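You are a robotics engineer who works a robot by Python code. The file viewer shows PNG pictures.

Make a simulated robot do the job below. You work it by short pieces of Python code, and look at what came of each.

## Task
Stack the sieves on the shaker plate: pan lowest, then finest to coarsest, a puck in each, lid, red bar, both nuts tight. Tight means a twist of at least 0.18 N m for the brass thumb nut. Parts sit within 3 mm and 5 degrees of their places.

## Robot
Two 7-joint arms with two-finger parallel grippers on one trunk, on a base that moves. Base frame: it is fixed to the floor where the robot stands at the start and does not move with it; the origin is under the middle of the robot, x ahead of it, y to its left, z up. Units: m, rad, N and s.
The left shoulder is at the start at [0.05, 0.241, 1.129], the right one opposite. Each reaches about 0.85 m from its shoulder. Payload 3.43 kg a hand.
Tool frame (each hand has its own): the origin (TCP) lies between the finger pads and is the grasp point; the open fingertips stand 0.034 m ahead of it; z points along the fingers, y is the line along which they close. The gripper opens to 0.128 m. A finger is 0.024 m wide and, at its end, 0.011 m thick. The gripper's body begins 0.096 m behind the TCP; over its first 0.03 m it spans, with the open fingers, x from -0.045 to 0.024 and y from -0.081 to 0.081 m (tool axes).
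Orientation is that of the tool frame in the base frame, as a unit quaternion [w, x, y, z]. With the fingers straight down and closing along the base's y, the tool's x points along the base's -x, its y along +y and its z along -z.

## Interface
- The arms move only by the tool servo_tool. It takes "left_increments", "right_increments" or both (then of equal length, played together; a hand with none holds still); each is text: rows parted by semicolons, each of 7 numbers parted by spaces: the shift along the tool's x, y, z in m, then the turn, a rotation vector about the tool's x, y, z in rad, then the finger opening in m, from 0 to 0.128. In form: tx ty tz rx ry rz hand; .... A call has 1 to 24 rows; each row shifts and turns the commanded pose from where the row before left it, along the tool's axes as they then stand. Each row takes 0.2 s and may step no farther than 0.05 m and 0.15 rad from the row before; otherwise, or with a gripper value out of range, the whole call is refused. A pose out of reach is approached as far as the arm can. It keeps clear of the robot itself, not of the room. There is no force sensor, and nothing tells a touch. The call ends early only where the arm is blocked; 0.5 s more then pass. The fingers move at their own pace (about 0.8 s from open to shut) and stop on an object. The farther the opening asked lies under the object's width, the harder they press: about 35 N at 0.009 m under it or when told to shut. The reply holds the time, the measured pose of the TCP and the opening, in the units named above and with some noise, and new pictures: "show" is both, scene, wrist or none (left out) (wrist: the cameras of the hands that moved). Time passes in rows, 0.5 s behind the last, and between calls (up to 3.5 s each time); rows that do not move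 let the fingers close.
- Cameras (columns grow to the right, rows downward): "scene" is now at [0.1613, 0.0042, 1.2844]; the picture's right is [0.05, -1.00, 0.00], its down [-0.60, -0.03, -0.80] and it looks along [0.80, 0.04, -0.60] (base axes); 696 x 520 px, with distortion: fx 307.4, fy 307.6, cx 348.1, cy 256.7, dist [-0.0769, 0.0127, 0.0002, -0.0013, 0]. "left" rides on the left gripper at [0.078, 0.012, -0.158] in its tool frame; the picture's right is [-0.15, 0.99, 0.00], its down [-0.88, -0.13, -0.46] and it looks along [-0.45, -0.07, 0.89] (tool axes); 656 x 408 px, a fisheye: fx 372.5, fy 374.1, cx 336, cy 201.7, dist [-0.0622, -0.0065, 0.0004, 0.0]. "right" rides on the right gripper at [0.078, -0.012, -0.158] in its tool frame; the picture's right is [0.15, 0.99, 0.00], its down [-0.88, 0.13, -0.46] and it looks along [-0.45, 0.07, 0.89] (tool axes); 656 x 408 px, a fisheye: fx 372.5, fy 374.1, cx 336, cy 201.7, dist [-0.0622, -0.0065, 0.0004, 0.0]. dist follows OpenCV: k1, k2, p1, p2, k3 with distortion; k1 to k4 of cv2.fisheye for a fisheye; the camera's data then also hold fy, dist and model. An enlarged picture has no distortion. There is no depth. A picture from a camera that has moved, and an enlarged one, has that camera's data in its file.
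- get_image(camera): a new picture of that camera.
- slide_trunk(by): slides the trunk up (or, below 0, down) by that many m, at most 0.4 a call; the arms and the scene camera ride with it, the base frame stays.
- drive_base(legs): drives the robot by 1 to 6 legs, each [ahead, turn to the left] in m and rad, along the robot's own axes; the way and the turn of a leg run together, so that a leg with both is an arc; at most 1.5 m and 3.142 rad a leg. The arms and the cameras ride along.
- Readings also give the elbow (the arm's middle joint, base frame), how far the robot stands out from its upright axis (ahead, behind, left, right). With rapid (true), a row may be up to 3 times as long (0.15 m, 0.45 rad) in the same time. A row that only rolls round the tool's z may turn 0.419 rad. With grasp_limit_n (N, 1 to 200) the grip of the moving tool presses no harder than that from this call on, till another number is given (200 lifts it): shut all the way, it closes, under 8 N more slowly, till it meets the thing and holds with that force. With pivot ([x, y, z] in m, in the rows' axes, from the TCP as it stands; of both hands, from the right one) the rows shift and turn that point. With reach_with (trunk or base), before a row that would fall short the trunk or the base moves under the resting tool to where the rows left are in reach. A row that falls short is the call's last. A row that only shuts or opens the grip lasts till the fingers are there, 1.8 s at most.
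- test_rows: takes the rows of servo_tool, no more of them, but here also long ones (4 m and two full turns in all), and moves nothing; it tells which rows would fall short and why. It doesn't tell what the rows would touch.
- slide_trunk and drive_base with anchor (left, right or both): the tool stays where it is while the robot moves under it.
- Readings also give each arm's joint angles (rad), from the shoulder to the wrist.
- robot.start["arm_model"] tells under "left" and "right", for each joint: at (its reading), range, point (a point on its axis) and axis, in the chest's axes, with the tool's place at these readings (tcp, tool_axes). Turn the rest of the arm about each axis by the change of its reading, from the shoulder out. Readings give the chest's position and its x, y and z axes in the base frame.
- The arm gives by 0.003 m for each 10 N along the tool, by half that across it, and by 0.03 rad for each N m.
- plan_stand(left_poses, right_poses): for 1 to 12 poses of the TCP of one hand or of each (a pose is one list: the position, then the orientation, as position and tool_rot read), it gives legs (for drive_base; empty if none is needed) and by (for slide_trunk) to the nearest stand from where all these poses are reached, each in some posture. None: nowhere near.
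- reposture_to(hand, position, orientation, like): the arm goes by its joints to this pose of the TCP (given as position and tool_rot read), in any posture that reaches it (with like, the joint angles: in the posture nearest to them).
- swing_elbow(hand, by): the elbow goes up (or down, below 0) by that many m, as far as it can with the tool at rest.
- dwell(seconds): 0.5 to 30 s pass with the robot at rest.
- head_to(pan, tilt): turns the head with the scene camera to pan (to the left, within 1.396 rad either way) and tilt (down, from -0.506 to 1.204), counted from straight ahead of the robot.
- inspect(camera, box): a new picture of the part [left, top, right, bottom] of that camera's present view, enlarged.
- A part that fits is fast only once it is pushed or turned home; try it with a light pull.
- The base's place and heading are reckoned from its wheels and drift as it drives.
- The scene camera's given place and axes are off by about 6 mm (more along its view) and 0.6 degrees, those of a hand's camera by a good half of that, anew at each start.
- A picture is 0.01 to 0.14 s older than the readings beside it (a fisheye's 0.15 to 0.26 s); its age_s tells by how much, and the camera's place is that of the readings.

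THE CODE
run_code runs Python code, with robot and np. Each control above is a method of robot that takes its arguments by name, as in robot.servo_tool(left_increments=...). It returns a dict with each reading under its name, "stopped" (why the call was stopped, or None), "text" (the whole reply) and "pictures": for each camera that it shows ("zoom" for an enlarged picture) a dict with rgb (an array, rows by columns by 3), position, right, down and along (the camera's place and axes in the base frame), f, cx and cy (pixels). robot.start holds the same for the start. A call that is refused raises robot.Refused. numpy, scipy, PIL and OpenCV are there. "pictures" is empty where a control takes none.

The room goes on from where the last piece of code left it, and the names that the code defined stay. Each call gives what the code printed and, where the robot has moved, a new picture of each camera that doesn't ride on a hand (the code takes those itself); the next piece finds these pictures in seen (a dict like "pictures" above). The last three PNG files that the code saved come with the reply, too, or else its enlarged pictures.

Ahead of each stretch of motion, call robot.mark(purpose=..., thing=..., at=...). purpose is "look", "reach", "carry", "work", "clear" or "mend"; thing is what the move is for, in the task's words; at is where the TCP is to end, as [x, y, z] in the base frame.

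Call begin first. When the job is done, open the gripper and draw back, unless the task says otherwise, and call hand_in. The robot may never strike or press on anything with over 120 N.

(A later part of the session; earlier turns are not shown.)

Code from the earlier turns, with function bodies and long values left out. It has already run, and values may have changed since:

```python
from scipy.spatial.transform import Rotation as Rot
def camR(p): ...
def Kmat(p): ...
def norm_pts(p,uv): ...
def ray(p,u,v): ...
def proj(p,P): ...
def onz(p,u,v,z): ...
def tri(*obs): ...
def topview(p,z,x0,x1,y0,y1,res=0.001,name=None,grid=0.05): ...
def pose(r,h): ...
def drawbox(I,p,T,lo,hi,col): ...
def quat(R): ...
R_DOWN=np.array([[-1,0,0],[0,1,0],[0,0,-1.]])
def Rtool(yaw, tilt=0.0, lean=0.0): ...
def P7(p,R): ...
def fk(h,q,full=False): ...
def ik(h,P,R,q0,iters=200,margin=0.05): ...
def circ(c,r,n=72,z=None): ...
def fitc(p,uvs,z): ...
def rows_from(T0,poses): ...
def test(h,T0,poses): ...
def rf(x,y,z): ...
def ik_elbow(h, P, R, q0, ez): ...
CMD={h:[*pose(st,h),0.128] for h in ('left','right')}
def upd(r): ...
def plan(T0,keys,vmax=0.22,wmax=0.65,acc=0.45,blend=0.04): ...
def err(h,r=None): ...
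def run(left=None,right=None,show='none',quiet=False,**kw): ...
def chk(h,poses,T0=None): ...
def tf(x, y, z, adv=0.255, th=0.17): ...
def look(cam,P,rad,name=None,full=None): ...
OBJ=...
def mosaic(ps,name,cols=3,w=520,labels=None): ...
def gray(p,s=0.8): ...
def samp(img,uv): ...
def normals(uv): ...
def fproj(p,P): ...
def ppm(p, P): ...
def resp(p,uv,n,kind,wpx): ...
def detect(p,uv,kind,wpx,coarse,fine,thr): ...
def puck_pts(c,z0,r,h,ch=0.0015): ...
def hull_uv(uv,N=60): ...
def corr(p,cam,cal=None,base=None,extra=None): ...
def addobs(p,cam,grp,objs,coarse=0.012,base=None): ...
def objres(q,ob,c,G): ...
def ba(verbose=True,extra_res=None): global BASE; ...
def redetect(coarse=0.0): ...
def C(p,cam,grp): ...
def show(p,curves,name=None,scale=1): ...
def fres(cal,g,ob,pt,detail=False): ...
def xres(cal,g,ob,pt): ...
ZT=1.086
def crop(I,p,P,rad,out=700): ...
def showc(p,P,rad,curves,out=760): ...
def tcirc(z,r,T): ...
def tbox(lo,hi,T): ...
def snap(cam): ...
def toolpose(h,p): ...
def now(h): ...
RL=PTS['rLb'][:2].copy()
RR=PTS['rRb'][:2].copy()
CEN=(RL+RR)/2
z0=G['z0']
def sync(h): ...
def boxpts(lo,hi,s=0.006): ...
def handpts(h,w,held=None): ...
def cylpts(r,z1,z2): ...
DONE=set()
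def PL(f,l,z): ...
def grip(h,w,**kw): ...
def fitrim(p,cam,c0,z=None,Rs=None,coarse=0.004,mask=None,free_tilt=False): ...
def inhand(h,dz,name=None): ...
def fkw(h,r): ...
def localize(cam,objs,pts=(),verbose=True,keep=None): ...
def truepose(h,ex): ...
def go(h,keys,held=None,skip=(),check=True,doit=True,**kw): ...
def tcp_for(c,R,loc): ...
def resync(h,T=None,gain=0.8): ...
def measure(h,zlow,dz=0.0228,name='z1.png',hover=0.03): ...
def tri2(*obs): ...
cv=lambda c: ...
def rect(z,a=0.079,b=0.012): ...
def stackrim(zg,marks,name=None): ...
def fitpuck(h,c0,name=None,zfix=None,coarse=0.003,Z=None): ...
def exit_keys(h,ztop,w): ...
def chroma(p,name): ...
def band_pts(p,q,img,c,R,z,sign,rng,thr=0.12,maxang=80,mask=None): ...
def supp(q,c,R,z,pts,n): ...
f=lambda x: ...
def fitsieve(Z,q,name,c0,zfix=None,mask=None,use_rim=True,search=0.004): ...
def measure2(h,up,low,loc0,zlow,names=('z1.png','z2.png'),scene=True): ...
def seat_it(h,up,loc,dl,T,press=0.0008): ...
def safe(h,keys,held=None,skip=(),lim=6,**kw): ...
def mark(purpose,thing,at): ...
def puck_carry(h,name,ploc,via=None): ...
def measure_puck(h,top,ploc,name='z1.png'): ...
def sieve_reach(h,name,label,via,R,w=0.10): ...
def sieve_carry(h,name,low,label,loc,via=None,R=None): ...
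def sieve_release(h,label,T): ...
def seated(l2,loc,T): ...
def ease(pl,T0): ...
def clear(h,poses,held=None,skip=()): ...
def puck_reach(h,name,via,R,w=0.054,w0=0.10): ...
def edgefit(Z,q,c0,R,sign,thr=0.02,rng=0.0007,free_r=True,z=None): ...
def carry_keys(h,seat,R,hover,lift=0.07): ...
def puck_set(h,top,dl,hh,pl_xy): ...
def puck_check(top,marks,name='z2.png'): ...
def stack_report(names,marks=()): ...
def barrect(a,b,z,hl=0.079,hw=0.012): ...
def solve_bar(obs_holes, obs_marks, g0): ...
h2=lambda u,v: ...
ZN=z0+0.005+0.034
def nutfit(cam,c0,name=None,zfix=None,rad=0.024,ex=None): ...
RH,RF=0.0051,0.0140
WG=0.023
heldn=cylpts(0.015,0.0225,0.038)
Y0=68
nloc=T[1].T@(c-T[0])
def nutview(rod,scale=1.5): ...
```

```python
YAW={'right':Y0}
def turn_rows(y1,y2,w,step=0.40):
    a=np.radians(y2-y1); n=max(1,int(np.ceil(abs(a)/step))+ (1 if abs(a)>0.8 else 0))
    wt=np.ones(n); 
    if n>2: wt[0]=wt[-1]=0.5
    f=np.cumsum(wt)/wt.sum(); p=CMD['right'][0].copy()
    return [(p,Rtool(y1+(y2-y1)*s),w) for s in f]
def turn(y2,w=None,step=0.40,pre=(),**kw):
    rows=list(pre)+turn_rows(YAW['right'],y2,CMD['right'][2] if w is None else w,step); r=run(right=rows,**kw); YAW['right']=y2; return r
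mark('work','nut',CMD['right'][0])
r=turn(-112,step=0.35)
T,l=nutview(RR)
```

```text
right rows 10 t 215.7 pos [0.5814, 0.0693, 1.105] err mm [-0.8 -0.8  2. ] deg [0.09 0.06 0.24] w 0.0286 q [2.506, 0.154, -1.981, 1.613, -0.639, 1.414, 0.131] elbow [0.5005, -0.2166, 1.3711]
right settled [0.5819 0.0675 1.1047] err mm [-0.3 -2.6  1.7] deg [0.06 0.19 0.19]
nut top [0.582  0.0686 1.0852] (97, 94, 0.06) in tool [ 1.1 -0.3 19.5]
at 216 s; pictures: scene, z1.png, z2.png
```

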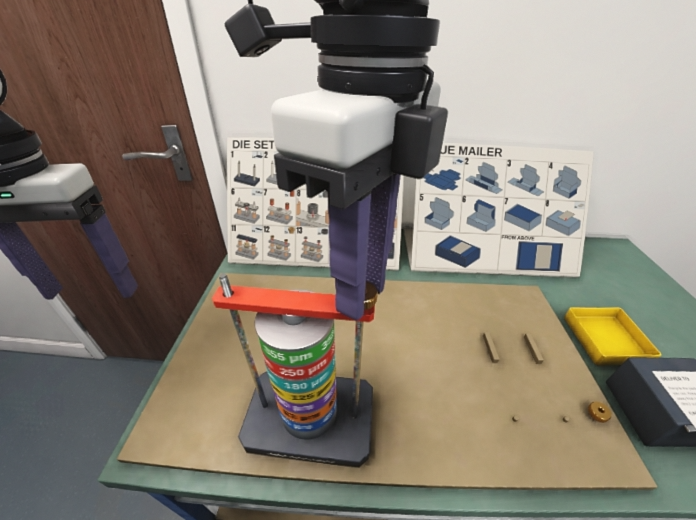

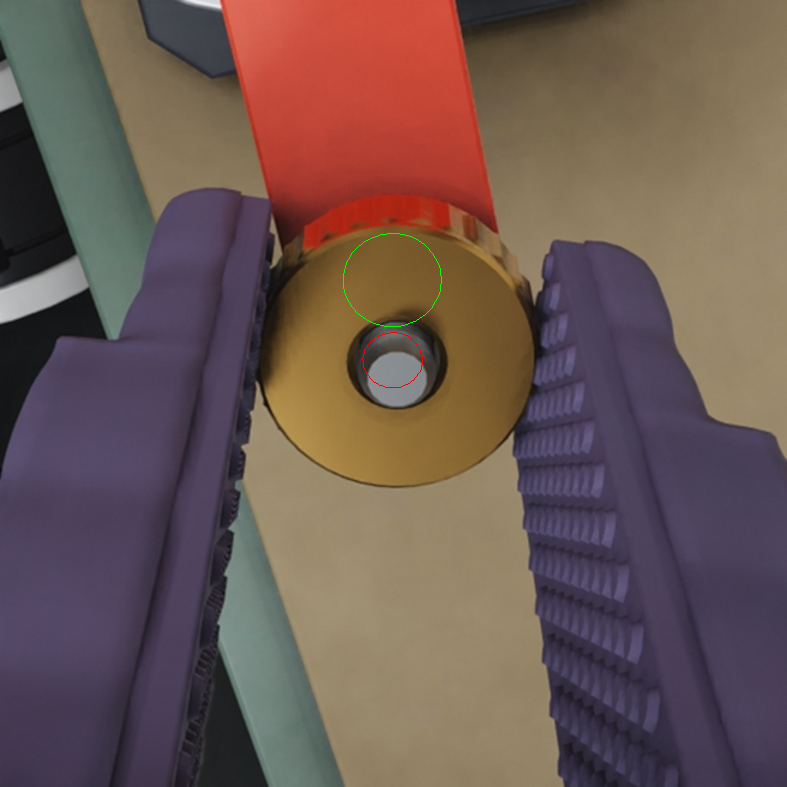

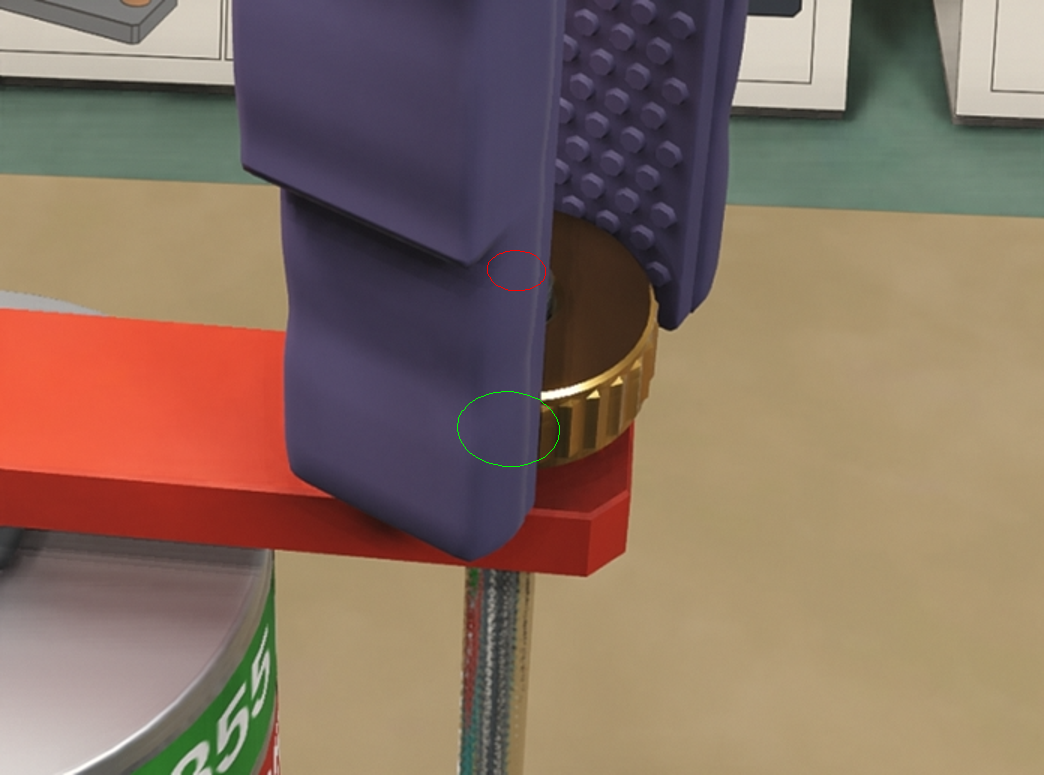

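```python
def protrusion(rod,name='z1.png',guess=None):
    T=now('right'); c0=T[0]+T[1]@(nloc if guess is None else guess)
    c,i,I1=nutfit('right',c0,zfix=c0[2]); Z=look('right',c+[0,0,0.003],0.018); q=corr(Z,'right'); k=ppm(q,c)
    g=np.log(gray(Z,1.0)+15); best=[]
    for h in np.arange(-0.003,0.013,0.00005):
        uv=fproj(q,circ(c+[0,0,h],0.003,48)[:-1]); n=normals(uv); best.append((np.clip(np.abs(samp(g,uv+2*n)-samp(g,uv-2*n)),0,0.3).mean(),h))
    sc,h=max(best); x,pts,e=edgefit(Z,q,c+[0,0,h],0.003,0,thr=0.04,rng=0.0004,free_r=False)
    d=x[:2]-c[:2]; v=(c-q['position']); vh=v[:2]/np.linalg.norm(v[:2]); h2=h+(d@vh)*abs(v[2])/np.linalg.norm(v[:2])
    show(q,[circ(c,RH),circ(c,RF),circ(c+[0,0,h2],0.003)],name); l=T[1].T@(c-T[0])
    print('protrusion mm',round(h*1000,2),round(h2*1000,2),'side',round(float(d@[-vh[1],vh[0]])*1000,2),'nut in tool',(l*1000).round(1),i); return h2,l,T
nloc=np.array([0.0007,-0.0002,0.0208])
protrusion(RR)
rows=turn_rows(-112,-270,WG); print(chk('right',rows+[(rows[-1][0],Rtool(a),0.04) for a in (-200,-100,0,40,55,62,68)]))
r=turn(-270,step=0.38)
h,l,T=protrusion(RR)
```

```text
right settled [0.5819 0.0675 1.1047] err mm [-0.3 -2.6  1.7] deg [0.06 0.19 0.19]
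protrusion mm 4.45 4.23 side -0.02 nut in tool [ 0.6 -0.2 20.8] (97, 96, 0.04)
every row is in reach
right rows 9 t 217.8 pos [0.581, 0.0689, 1.105] err mm [-1.2 -1.2  2. ] deg [ 0.32 -0.16  0.16] w 0.0286 q [2.704, 0.044, -2.22, 1.621, -0.386, 1.293, 2.688] elbow [0.4477, -0.1941, 1.4023]
right settled [0.5807 0.0696 1.1034] err mm [-1.5 -0.4  0.4] deg [ 0.07 -0.14  0.17]
protrusion mm 4.45 4.75 side 0.01 nut in tool [ 0.5 -0.2 20.8] (100, 100, 0.03)
at 218 s; pictures: scene, z1.png
```

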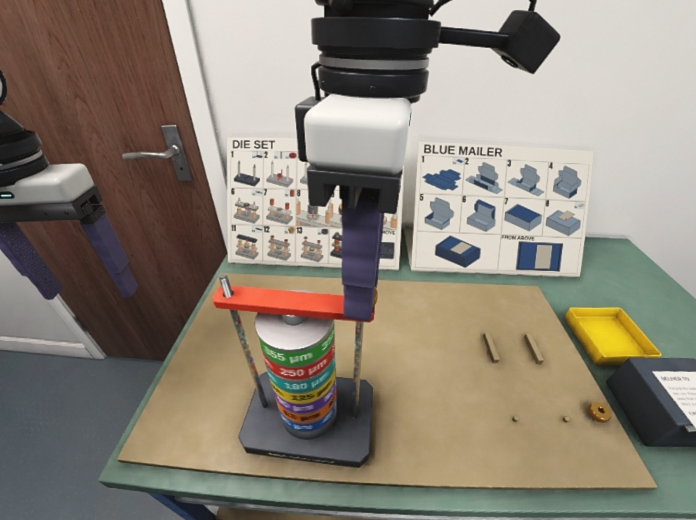

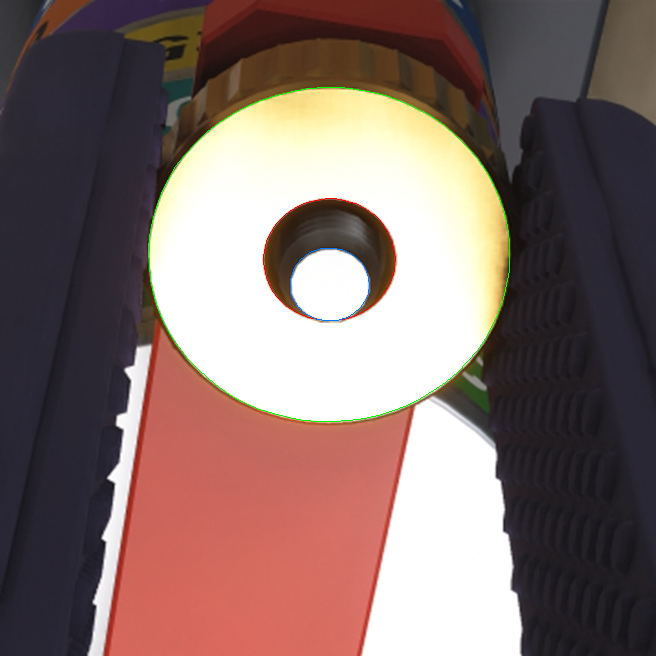

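```python
def regrip(y=62,dp=(0,0,0),wg=WG,**kw):
    CMD_p=CMD['right'][0]+np.array(dp); R=CMD['right'][1]
    r=run(right=[(CMD_p,R,0.042)],quiet=True)
    rows=turn_rows(YAW['right'],y,0.042,0.41); tx=chk('right',rows); assert tx.startswith('every'),tx
    r=run(right=rows+[(rows[-1][0],rows[-1][1],wg)],**kw); YAW['right']=y; return r
mark('work','nut',CMD['right'][0])
r=regrip(62,(-0.0006,-0.0004,0))
h,l,T=protrusion(RR,guess=np.array([0.0005,-0.0002,0.0198]))
```

```text
right rows 17 t 222.9 pos [0.581, 0.0685, 1.1034] err mm [-0.6 -1.2  0.4] deg [0.1  0.06 0.1 ] w 0.0284 q [2.016, 0.213, -1.395, 1.623, -1.11, 1.798, -2.58] elbow [0.5892, -0.2233, 1.261]
right settled [0.5799 0.0691 1.1034] err mm [-1.7 -0.6  0.4] deg [0.   0.03 0.05]
protrusion mm 4.45 4.8 side 0.01 nut in tool [-0.3 -0.1 19.8] (100, 98, 0.06)
at 223 s; pictures: scene, z1.png
```

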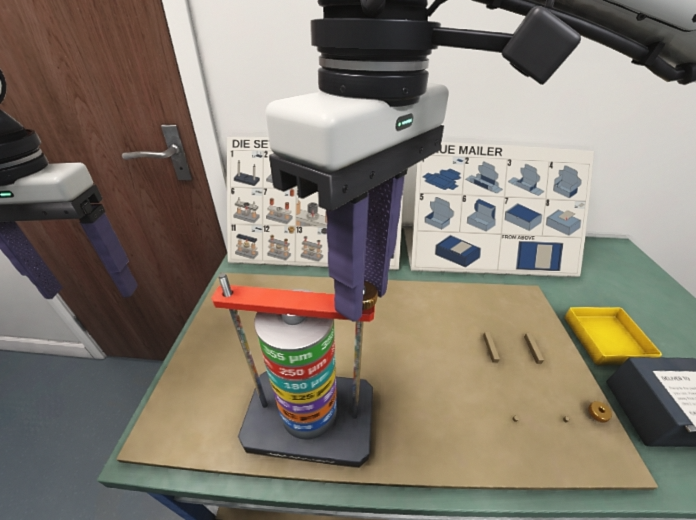

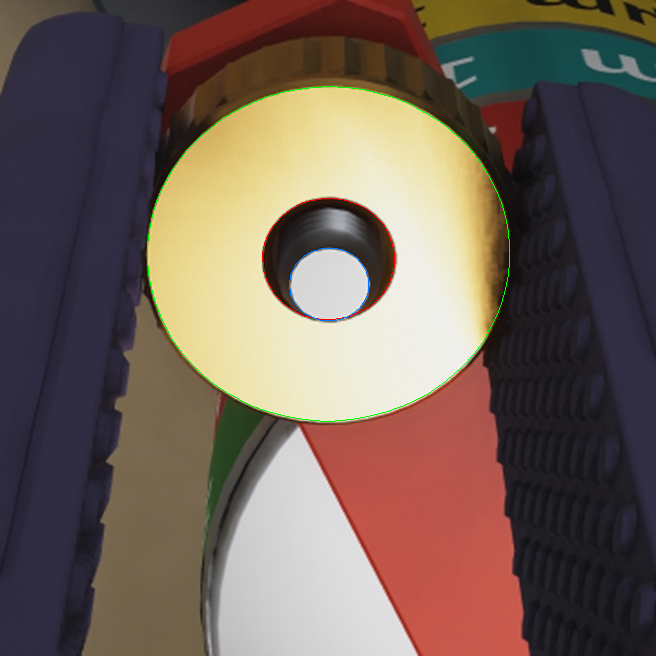

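```python
r=turn(-275)
nloc=np.array([0.0,-0.0002,0.0196]); h,l,T=protrusion(RR,'z2.png')
assert h<0.0066
r=regrip(70,(0,0,-0.001))
h,l,T=protrusion(RR)
snap('scene'); ZB3=look('scene',np.r_[CEN,1.06],0.09); show(corr(ZB3,'scene'),[barrect(RL,RR,1.0628),circ([*RL,ZT],0.003)],'z2.png',1.8)
```

```text
right rows 16 t 227.0 pos [0.5813, 0.0694, 1.1018] err mm [-0.3 -0.3 -1.2] deg [ 0.08 -0.08  0.22] w 0.0283 q [2.719, 0.03, -2.244, 1.628, -0.358, 1.278, 2.754] elbow [0.4399, -0.1909, 1.4055]
right settled [0.5801 0.0682 1.1021] err mm [-1.5 -1.5 -0.9] deg [ 0.06 -0.06  0.11]
protrusion mm 5.65 5.97 side 0.0 nut in tool [-0.2 -0.1 19.6] (94, 100, 0.05)
right rows 17 t 232.4 pos [0.5813, 0.0697, 1.1015] err mm [-0.3  0.  -0.5] deg [-0.07  0.09  0.3 ] w 0.0281 q [1.998, 0.209, -1.379, 1.621, -1.124, 1.81, -2.716] elbow [0.5894, -0.2191, 1.2567]
right settled [0.5803 0.0698 1.1006] err mm [-1.3  0.1 -1.4] deg [-0.09  0.16  0.21]
protrusion mm 5.7 6.02 side 0.01 nut in tool [-0.  -0.6 19.6] (93, 100, 0.08)
at 232 s; pictures: scene, z1.png, z2.png
```

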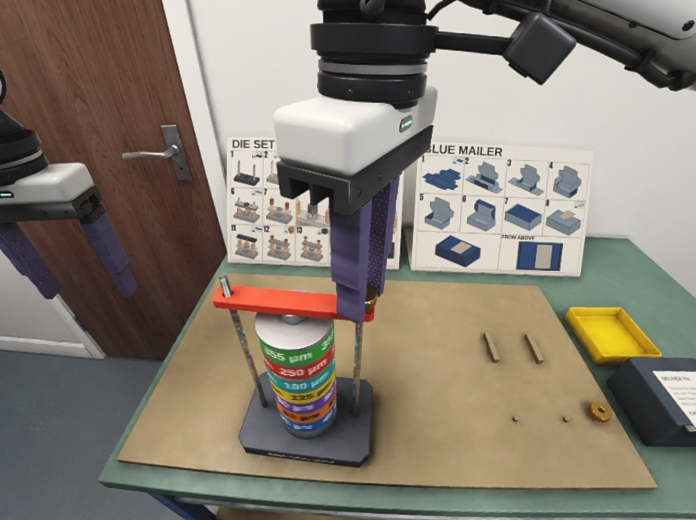

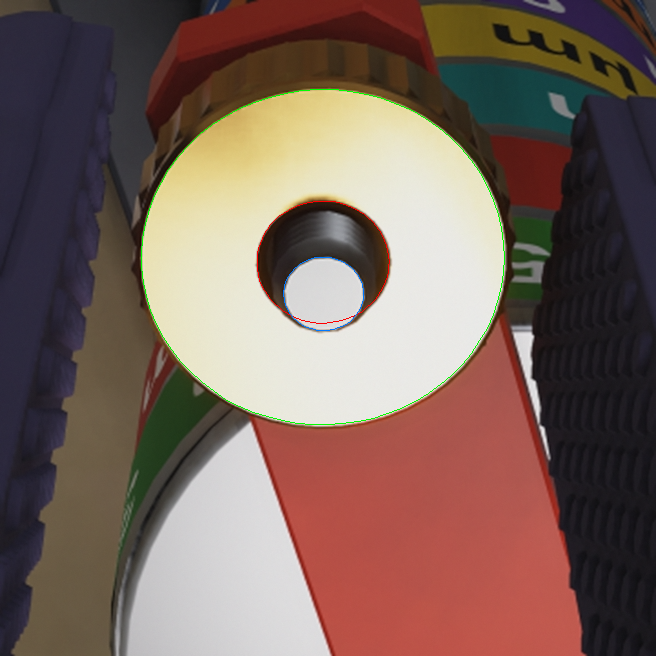

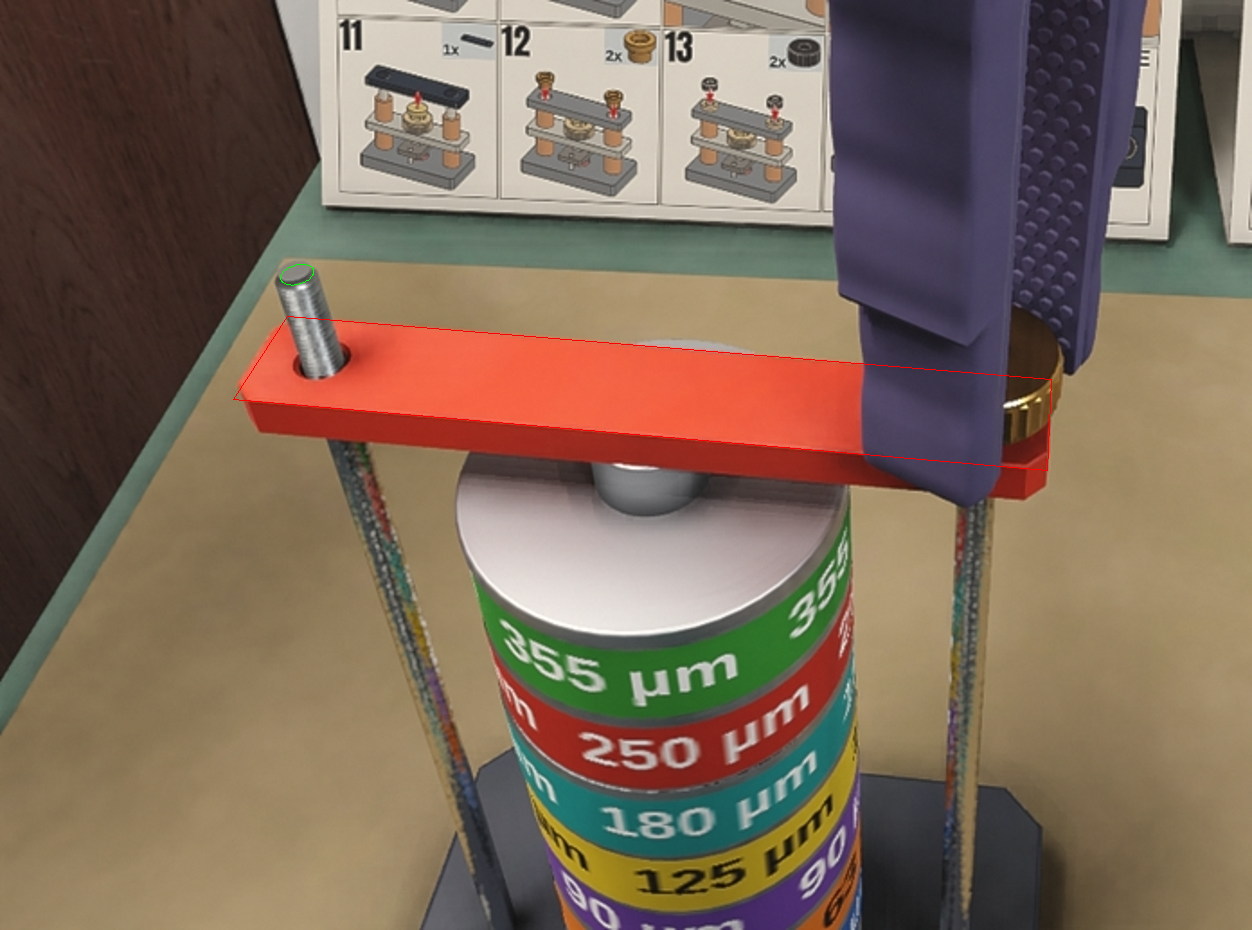

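```python
r=turn(-130,step=0.38)
h,l,T=protrusion(RR,'z2.png'); lag=err('right')[1][2]
if lag<0.6 and h>0.0065:
    r=turn(-275,step=0.35); h,l,T=protrusion(RR)
snap('scene'); ZB3=look('scene',np.r_[CEN,1.06],0.09); show(corr(ZB3,'scene'),[barrect(RL,RR,1.0628),circ([*RL,ZT],0.003)],'z3.png',1.8)
```

```text
right rows 11 t 235.0 pos [0.5817, 0.0706, 1.102] err mm [ 0.1  0.9 -0. ] deg [ 0.21  0.1  -0.31] w 0.028 q [2.492, 0.159, -1.967, 1.625, -0.661, 1.41, 0.471] elbow [0.5017, -0.2169, 1.3694]
right settled [0.5809 0.0687 1.1007] err mm [-0.7 -1.  -1.3] deg [ 0.09  0.05 -0.27]
protrusion mm 6.45 6.64 side -0.01 nut in tool [-0.  -0.1 19.6] (81, 100, 0.06)
right rows 9 t 237.2 pos [0.5819, 0.0694, 1.0999] err mm [ 0.3 -0.3 -2.1] deg [-0.08 -0.08 -0.11] w 0.028 q [2.688, 0.049, -2.204, 1.63, -0.408, 1.29, 2.801] elbow [0.4517, -0.1951, 1.4022]
right settled [0.5797 0.0692 1.1004] err mm [-1.9 -0.5 -1.6] deg [-0.19 -0.18 -0.2 ]
protrusion mm 6.95 7.21 side -0.01 nut in tool [ 0.  -0.1 19.6] (77, 100, 0.09)
at 237 s; pictures: scene, z2.png, z1.png, z3.png
```

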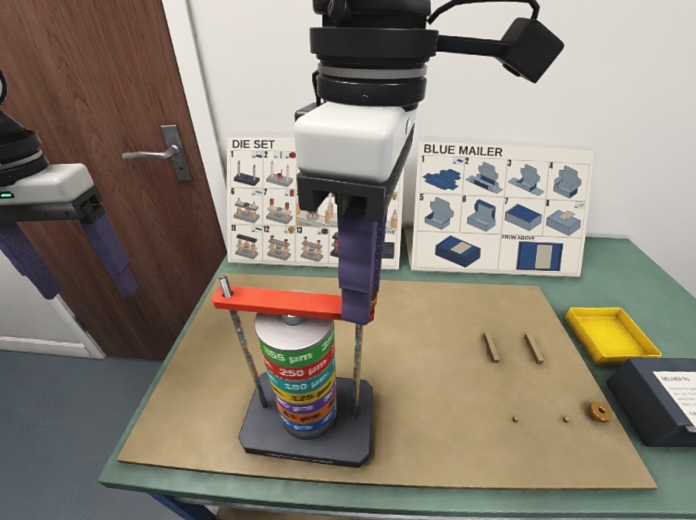

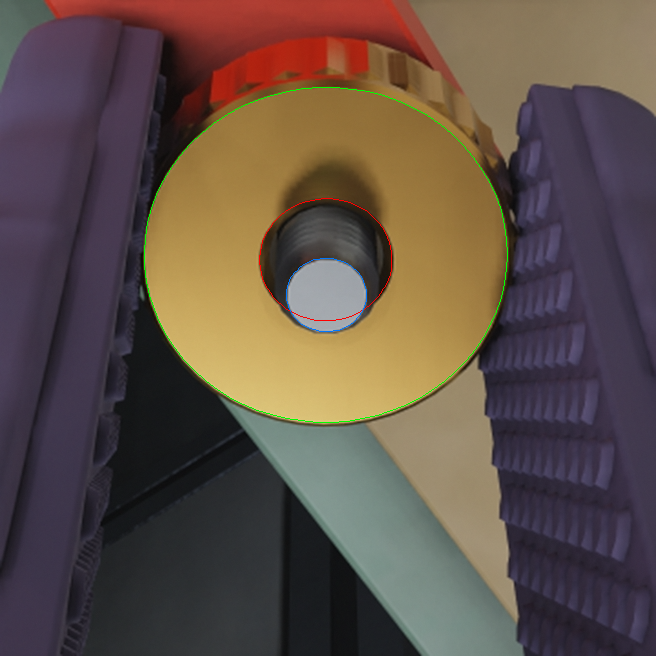

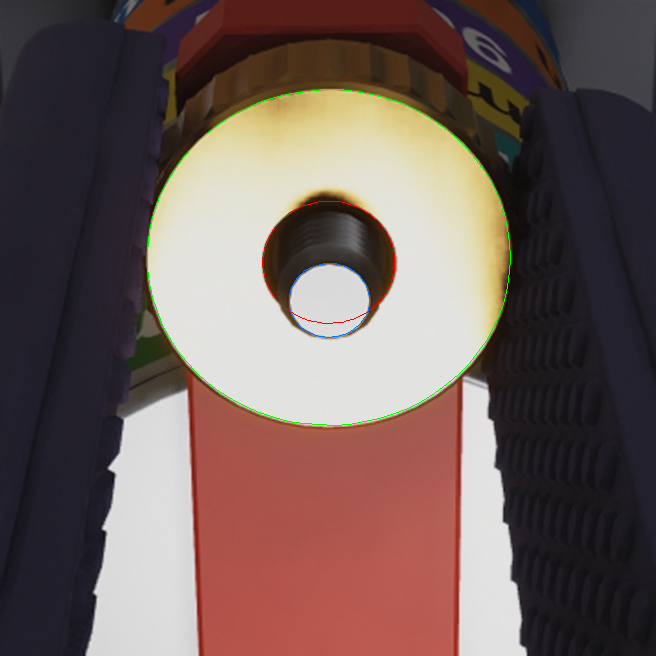

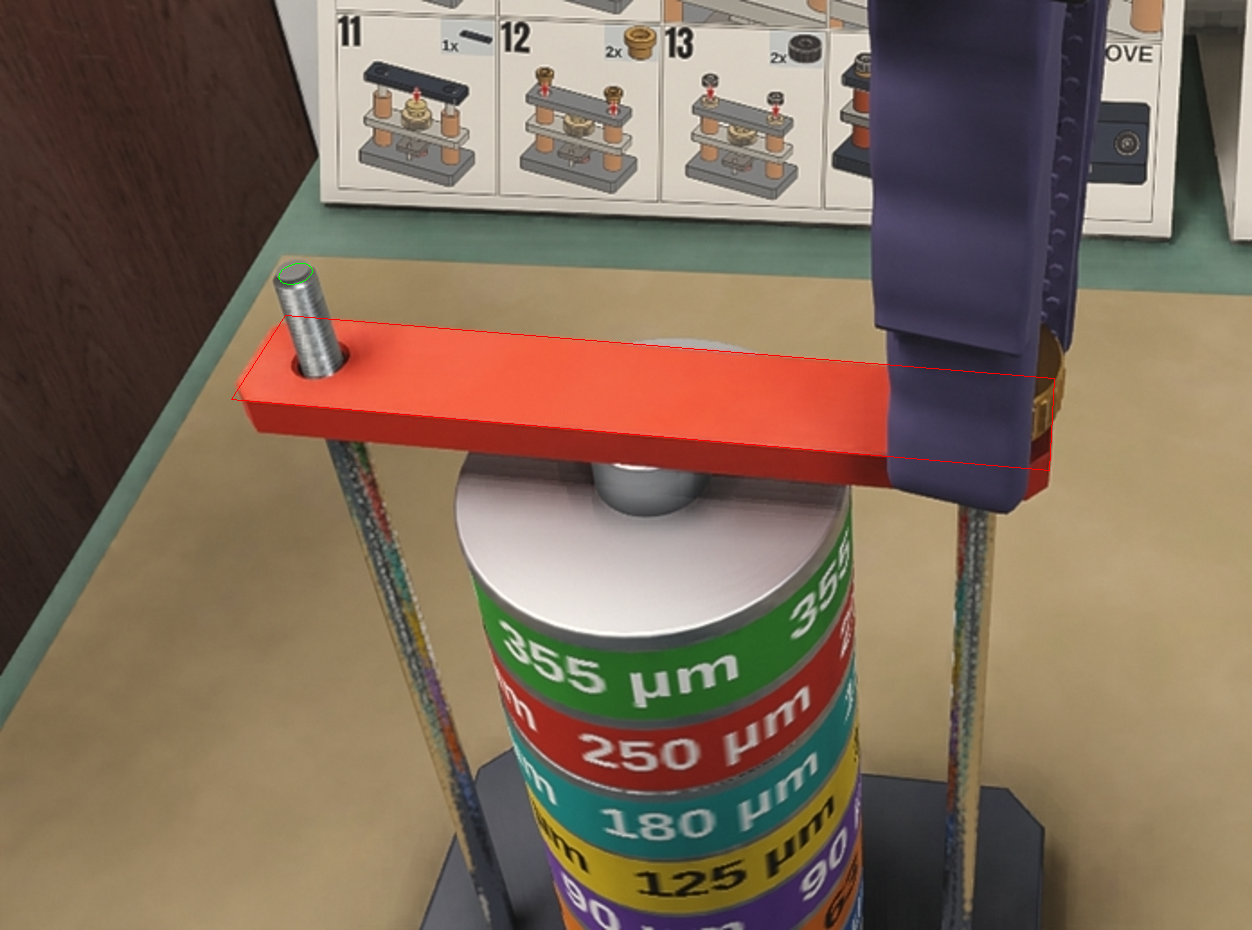

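```python
mark('clear','nut',np.r_[RR,1.14]); r=grip('right',0.046)
tl=np.r_[OBJ['n2'],ZN+0.0005]; p=CMD['right'][0]
keys=[dict(p=p+[0,0,0.04],R=Rtool(-268),b=0.015),dict(p=np.r_[RR+[0.05,-0.16],1.10],R=Rtool(-200),b=0.08),dict(p=tl+[0,0.005,0.09],R=Rtool(-118),b=0.05),dict(p=tl+[0,0,0.03],R=Rtool(-108),b=0.015),dict(p=tl,v=0.07)]
pl=ease(plan(CMD['right'],keys,wmax=0.72),CMD['right'])
sv=CMD['right']; CMD['right']=list(pl[1]); cl=clear('right',pl[2:],skip=['n2']); CMD['right']=sv; tx=chk('right',pl); print(len(pl),cl,pl[0][0],pl[1][0],tx); assert min(cl.values())>6 and tx.startswith('every')
mark('reach','nut',tl); r=run(right=pl); YAW['right']=-108
T=now('right'); c,i,I=nutfit('right',np.r_[OBJ['n2'],z0+0.0155],'z1.png'); print(c,i,'in tool',(T[1].T@(c-T[0])*1000).round(1))
snap('scene'); Z2=look('scene',np.r_[RR,1.072],0.03); show(corr(Z2,'scene'),[circ([*RR,ZT],0.003),circ([*RR,ZT-0.0072],RF),circ([*RR,1.0628],0.009)[20:55]],'z2.png',1.5)
```

```text
right rows 1 t 238.1 pos [0.581, 0.0691, 1.1029] err mm [-0.6 -0.6  0.9] deg [ 0.    0.   -0.27] w 0.0461 q [2.69, 0.049, -2.204, 1.628, -0.407, 1.293, 2.801] elbow [0.4517, -0.1951, 1.4022]
27 {'rodR': 24, 'pegs': 29, 'box': 27} [0.5816 0.0697 1.1108] [0.5818 0.0688 1.1357] every row is in reach
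right rows 27 t 244.2 pos [0.6553, -0.3051, 0.8534] err mm [-1.  -1.5  1.2] deg [-0.39  0.14 -0.23] w 0.0461 q [1.957, 1.332, -2.135, 2.0, -1.571, 1.368, -0.466] elbow [0.4351, -0.4975, 1.1505]
right settled [ 0.6556 -0.3064  0.8531] err mm [-0.7 -2.8  1. ] deg [-0.37  0.11 -0.13]
[ 0.6563 -0.304   0.8293] (75, 98, 0.03) in tool [ 2.7 -0.1 23.8]
at 244 s; pictures: scene, z1.png, z2.png
```

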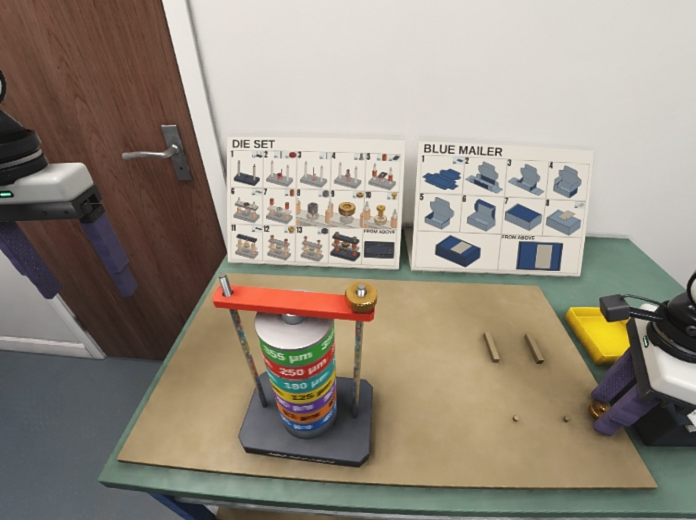

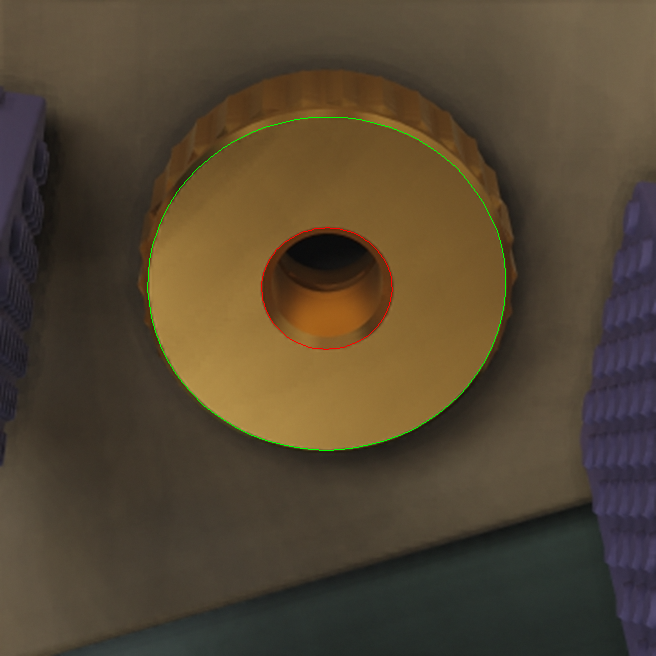

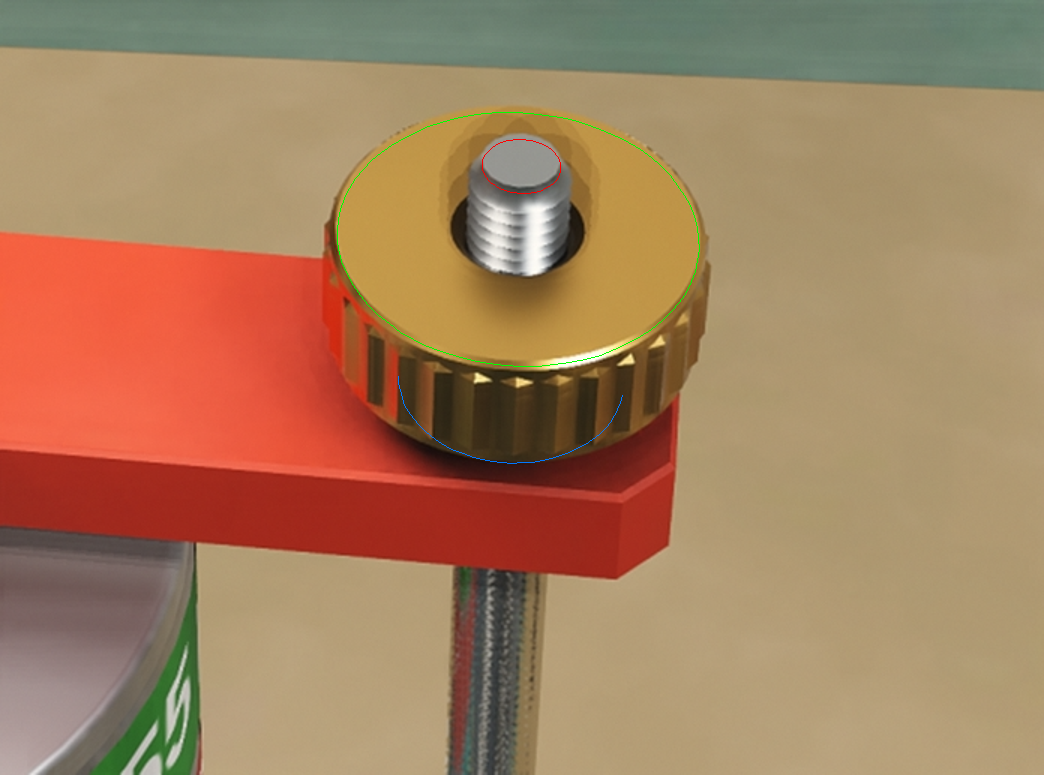

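```python
mark('reach','nut',CMD['right'][0])
p=CMD['right'][0]+CMD['right'][1]@[0.0024,0,0.002]; R=CMD['right'][1]
r=run(right=[(p,R,0.046),(p,R,WG)]); assert 0.027<r['right_width']<0.032; DONE.add('n2')
resync('right',None,0.5); p=CMD['right'][0]; hov=np.r_[RL,ZT+0.015+0.038]
pl=safe('right',[dict(p=p+[0,0,0.07],R=Rtool(-100),b=0.04),dict(p=np.r_[RR+[0.07,-0.07],hov[2]+0.005],R=Rtool(-5),b=0.08),dict(p=hov+[0,0,0.014],R=Rtool(Y0),b=0.012),dict(p=hov,v=0.06)],heldn,wmax=0.72)
mark('carry','nut',np.r_[RL,1.106]); r=run(right=pl); YAW['right']=Y0
T=now('right'); snap('scene')
c,i,I1=nutfit('right',T[0]+T[1]@[0,0,0.0215]); nloc=T[1].T@(c-T[0]); print(c,i,'in tool',(nloc*1000).round(1))
ZN1=look('right',np.r_[RL,1.085],0.05); ZN2=look('scene',np.r_[RL,1.095],0.04)
cur=[barrect(RL,RR,1.0628),circ([*RL,ZT],0.003),circ(c,RF),circ(c-[0,0,0.010],0.015),circ([*RL,1.0628],0.0057),circ([*RR,ZT],0.003)]
show(corr(ZN1,'right'),cur,'z1.png',1.3); show(corr(ZN2,'scene'),cur,'z2.png',1.5)
ZN3=look('right',np.r_[RR,ZT],0.025); show(corr(ZN3,'right'),[circ([*RR,ZT],0.003),circ([*RR,ZT-0.0072],RF)],'z3.png')
```

```text
right rows 2 t 245.0 pos [0.6577, -0.303, 0.8502] err mm [ 0.7 -1.7  0. ] deg [ 0.12  0.23 -0.07] w 0.0284 q [1.95, 1.326, -2.135, 1.995, -1.566, 1.358, -0.468] elbow [0.4348, -0.4983, 1.1526]
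right 28 rows {'rodL': 19, 'rodR': 31, 'pegs': 29} every row is in reach
right rows 28 t 250.9 pos [0.5715, 0.197, 1.1515] err mm [ 1.1 -3.5 12.5] deg [ 0.06 -0.1  -1.26] w 0.0284 q [2.159, -0.244, -1.429, 1.0, -1.072, 1.85, -2.803] elbow [0.531, -0.0869, 1.2947]
right settled [0.5706 0.1977 1.1511] err mm [ 0.2 -2.8 12.1] deg [ 0.07 -0.04 -1.27]
[0.5708 0.1977 1.1301] (100, 100, 0.03) in tool [-0.1 -0.2 21. ]
at 251 s; pictures: scene, z1.png, z2.png, z3.png
```

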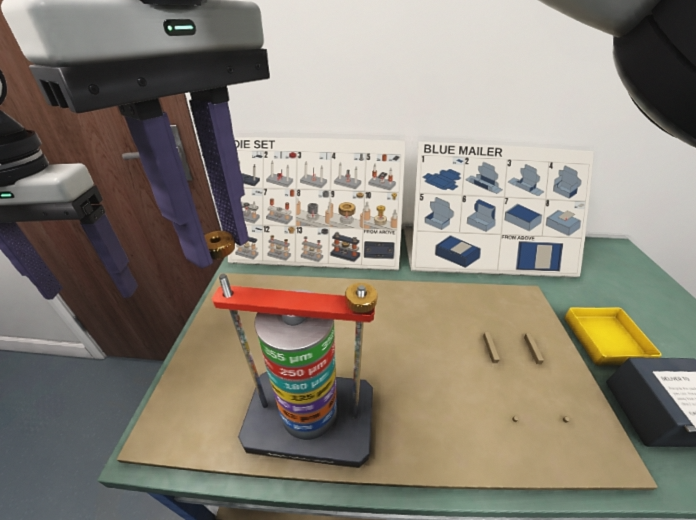

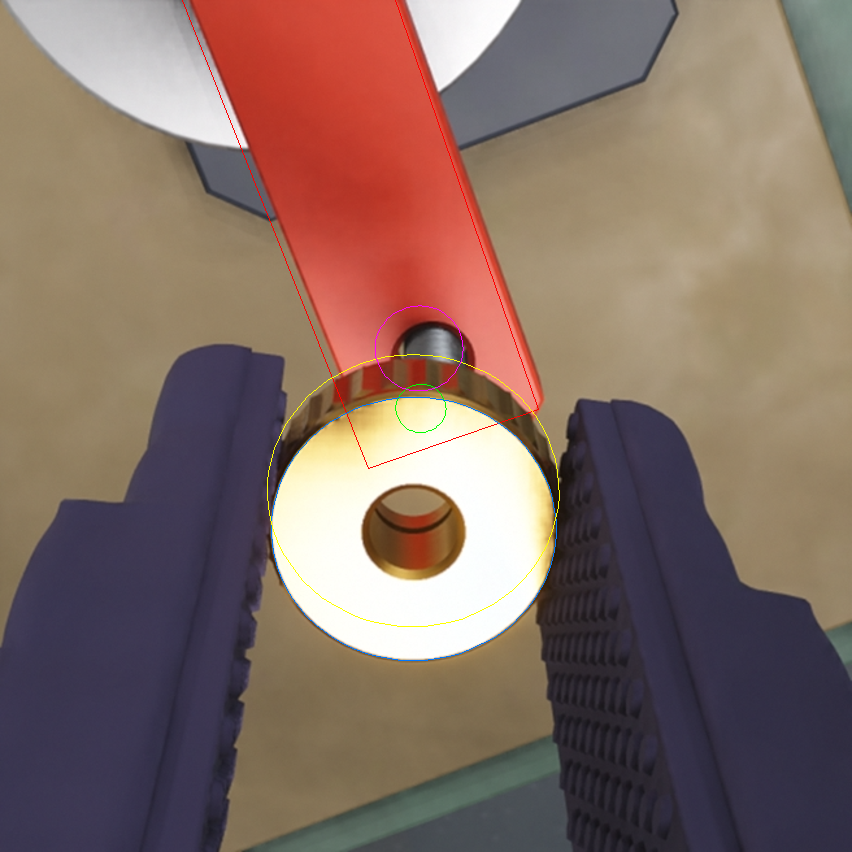

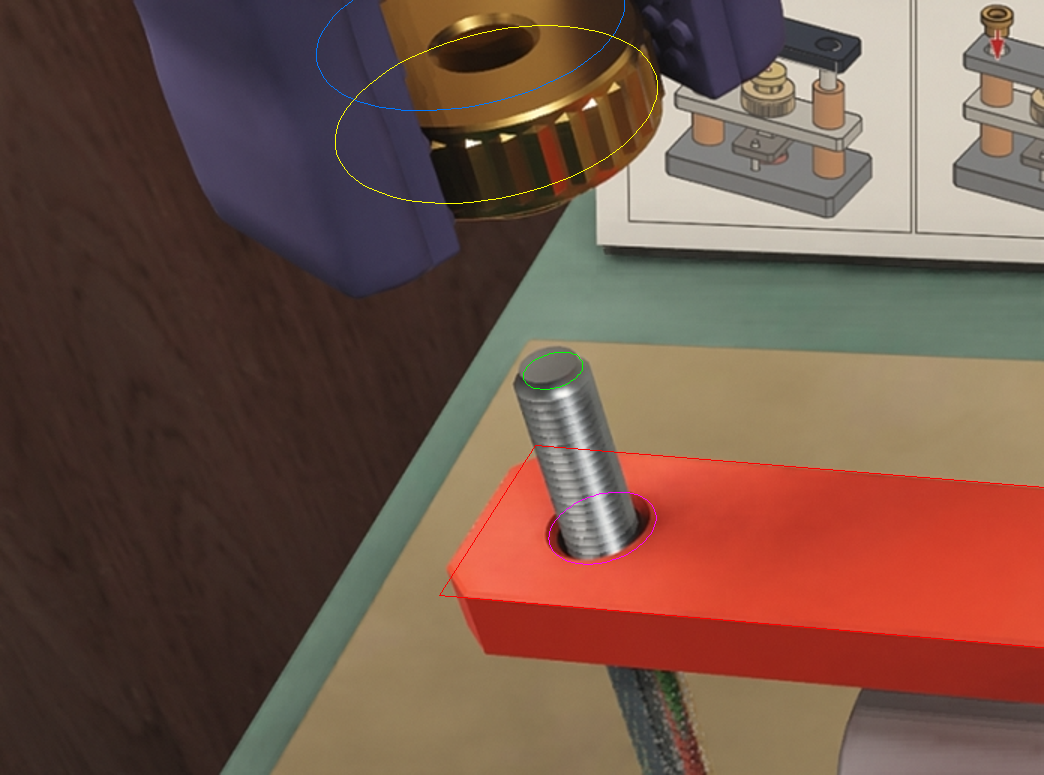

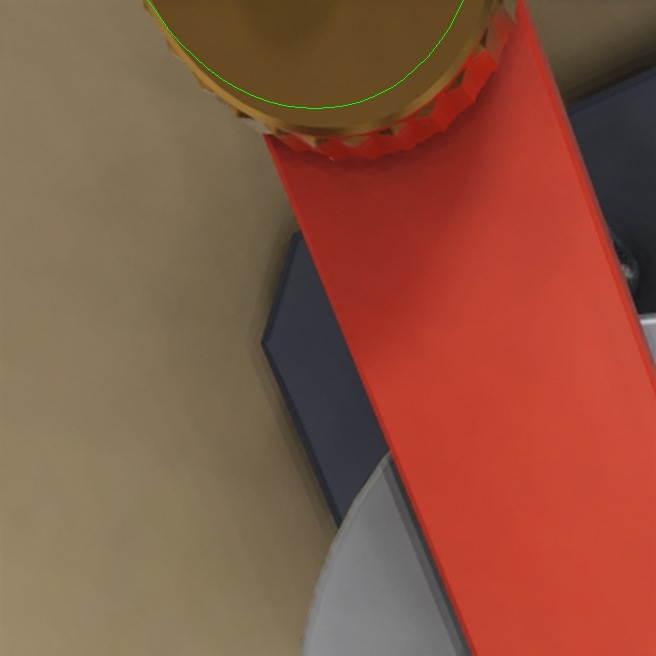

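```python
Ts=[toolpose('right',snap('right')) for _ in range(4)]
pm=np.mean([T[0] for T in Ts],0); Rm=Rot.from_matrix([T[1] for T in Ts]).mean().as_matrix()
print(pm, Rot.from_matrix(Rm@R_DOWN.T).as_euler('xyz',degrees=True))
CMD['right'][0]=pm.copy(); CMD['right'][1]=Rm.copy()
for y in (66,55,40,20,0,-30,-60):
    pl=plan(CMD['right'],[dict(p=[*RL,1.139],R=Rtool(y)),dict(p=[*RL,1.102])])
    print(y, chk('right',pl)[:400])
```

```text
[0.5706 0.1977 1.1511] [-0.0114 -0.0826 66.7266]
66 every row is in reach
55 every row is in reach
40 every row is in reach
20 every row is in reach
0 every row is in reach
-30 every row is in reach
-60 every row is in reach
at 251 s; pictures: scene
```

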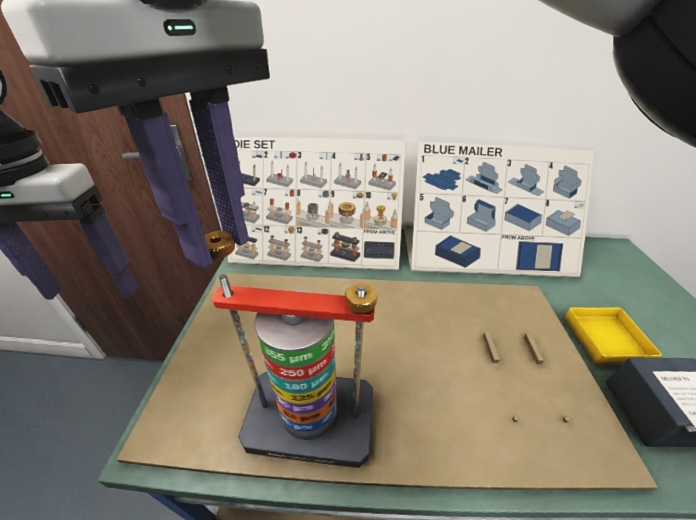

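```python
def dense_test(poses,T0=None):
    T0=T0 or CMD['right'][:2]
    return test('right',T0,poses)
p=np.array([*RL,1.139]); 
rows=[(CMD['right'][0]+(p-CMD['right'][0])*f,Rtool(66.7+(55-66.7)*f),WG) for f in (0.3,0.7,1)]
rows+=[(np.array([*RL,z]),Rtool(55),WG) for z in (1.13,1.12,1.11,1.102)]
rows+=[(np.array([*RL,1.102]),Rtool(y),WG) for y in np.linspace(55,-275,16)[1:]]
print(dense_test(rows))
r=robot.test_rows(right_increments='0 0 0 0 0 0.3 0.023; 0 0 0 0 0 0.3 0.023'); print(r)
# how far may the tool go to the left at this height?
for dy in (0.005,0.01,0.02,0.04,0.06):
    for z in (1.139,1.102):
        rows=plan(CMD['right'],[dict(p=[RL[0],RL[1],z],R=Rtool(55)),dict(p=[RL[0],RL[1]+dy,z])])
        print(dy,z,chk('right',rows)[:230])
```

```text
right hand would fall short: row 22 (row 22: the arm would meet the robot's body; short by 0.0 m and 0.087 rad; another posture of the arm reaches the last pose; with reach_with the robot looks for a place from which the rows are in reach)
{'stopped': None, 'text': 'every row is in reach', 'every row is in reach': '', 'pictures': {}}
0.005 1.139 right hand would fall short: row 5 (row 5: the arm would meet the robot's body; short by 0.005 m and 0.0 rad; the last pose is in reach with the trunk moved by 0.05 m; with reach_with the robot looks for a place from which the row
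0.005 1.102 every row is in reach
0.01 1.139 right hand would fall short: row 4, 5 (row 4: the arm would meet the robot's body; short by 0.005 m and 0.052 rad; the last pose is in reach with the trunk moved by 0.05 m; with reach_with the robot looks for a place from which th
0.01 1.102 every row is in reach
0.02 1.139 right hand would fall short: row 4, 5 (row 4: the arm would meet the robot's body; short by 0.012 m and 0.035 rad; the last pose is in reach with the trunk moved by 0.1 m; with reach_with the robot looks for a place from which the
0.02 1.102 right hand would fall short: row 5 (row 5: the arm would meet the robot's body; short by 0.007 m and 0.0 rad; the last pose is in reach with the trunk moved by 0.05 m; with reach_with the robot looks for a place from which the row
0.04 1.139 right hand would fall short: row 3, 4, 5 (row 3: the arm would meet the robot's body; short by 0.01 m and 0.105 rad; no clear posture reaches the last pose from here; it does with the tool turned by [0.262, 0.052, 0.0] rad about t
0.04 1.102 right hand would fall short: row 4, 5 (row 4: the arm would meet the robot's body; short by 0.021 m and 0.0 rad; no clear posture reaches the last pose from here; it does with the tool turned by [0.157, 0.209, 0.0] rad about the b
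0.06 1.139 right hand would fall short: row 3, 4, 5, 6 (row 3: the arm would meet the robot's body; short by 0.007 m and 0.087 rad; no clear posture reaches the last pose from here; it does with the tool turned by [0.262, 0.052, 0.0] rad abo
0.06 1.102 right hand would fall short: row 4, 5, 6 (row 4: the arm would meet the robot's body; short by 0.024 m and 0.017 rad; no clear posture reaches the last pose from here; it does with the tool turned by [0.262, 0.052, 0.0] rad about
at 251 s; pictures: scene
```

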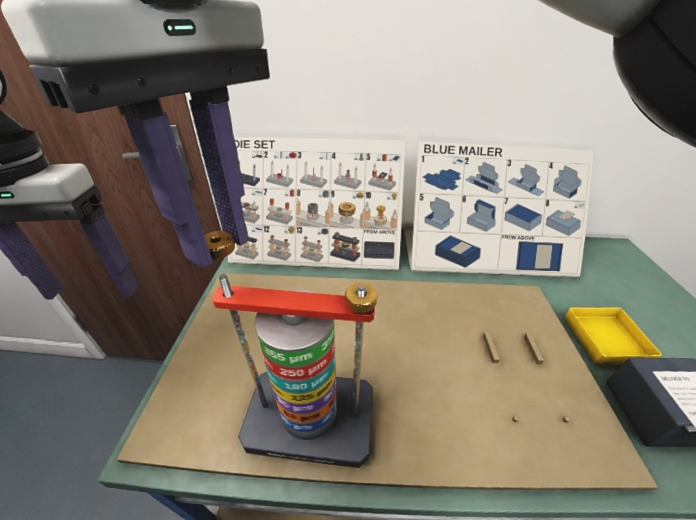

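```python
mark('carry','brass thumb nut',[*RL,1.139])
r=upd(robot.slide_trunk(by=0.07,anchor='right')); print(r['text'])
Ts=[toolpose('right',snap('right')) for _ in range(4)]
pm=np.mean([T[0] for T in Ts],0); Rm=Rot.from_matrix([T[1] for T in Ts]).mean().as_matrix()
print(pm, Rot.from_matrix(Rm@R_DOWN.T).as_euler('xyz',degrees=True))
CMD['right'][0]=pm.copy(); CMD['right'][1]=Rm.copy()
CMD['left'][0]=CMD['left'][0]+[0,0,0.07]
for y0,y1 in ((66,-275),(60,-270),(55,-265)):
    p=np.array([*RL,1.139]); 
    rows=[(CMD['right'][0]+(p-CMD['right'][0])*f,Rtool(66.7+(y0-66.7)*f),WG) for f in (0.3,0.7,1)]
    rows+=[(np.array([*RL,z]),Rtool(y0),WG) for z in (1.13,1.12,1.11,1.102)]
    rows+=[(np.array([*RL,1.102]),Rtool(y),WG) for y in np.linspace(y0,y1,17)[1:]]
    print(y0,y1,dense_test(rows)[:300])
for dy in (0.01,0.02,0.04):
    rows=plan(CMD['right'],[dict(p=[RL[0],RL[1],1.139],R=Rtool(60)),dict(p=[RL[0],RL[1]+dy,1.139])])
    print(dy,chk('right',rows)[:130])
```

```text
time_s: 252.7
left_position: [0.5984, 0.4494, 1.0889]
left_tool_rot: [0.002, -0.131, 0.991, 0.002]
left_width: 0.1002
left_joint angles: [2.227, 1.131, -2.009, 1.731, 1.854, -1.691, 0.674]
left_elbow: [0.3186, 0.5467, 1.2835]
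right_position: [0.5717, 0.1967, 1.1512]
right_tool_rot: [0.001, -0.548, 0.836, 0.001]
right_width: 0.0284
right_joint angles: [2.058, -0.19, -1.517, 1.206, -1.108, 1.695, -2.721]
right_elbow: [0.5572, -0.1003, 1.3419]
trunk travel left (down, up): [-0.369, 0.032]
robot x, y, heading: [0.2223, 0.0187, 0.145]
stands out: [0.482, 0.28, 0.581, 0.3]
chest position: [0.2223, 0.0158, 1.198]
chest axes: [[0.9896, 0.1439, -0.0001], [-0.1439, 0.9896, 0.0], [0.0001, 0.0, 1.0]]
head pan, tilt: [0.045, 0.649]
[0.5707 0.1974 1.1508] [ 0.0032 -0.0822 66.6675]
66 -275 right hand would fall short: row 23 (row 23: the arm would meet the robot's body; short by 0.0 m and 0.105 rad; another posture of the arm reaches the last pose; with reach_with the robot looks for a place from which the rows are in reach)
60 -270 every row is in reach
55 -265 every row is in reach
0.01 every row is in reach
0.02 every row is in reach
0.04 right hand would fall short: row 4, 5 (row 4: the arm would meet the robot's body; short by 0.015 m and 0.0 rad; no clear posture
at 253 s; pictures: scene
```

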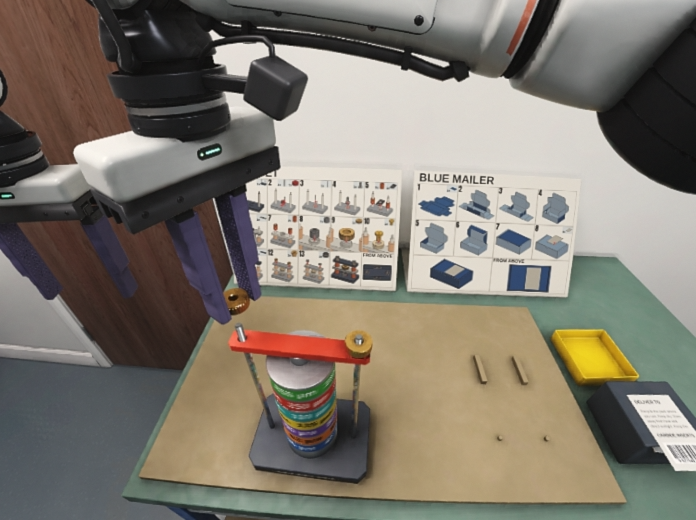

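```python
T,l=nutview(RL)
```

```text
right settled [0.5707 0.1974 1.1508] err mm [0. 0. 0.] deg [0. 0. 0.]
nut top [0.5709 0.1974 1.1299] (100, 100, 0.03) in tool [-0.1 -0.2 20.9]
at 253 s; pictures: z1.png, z2.png
```

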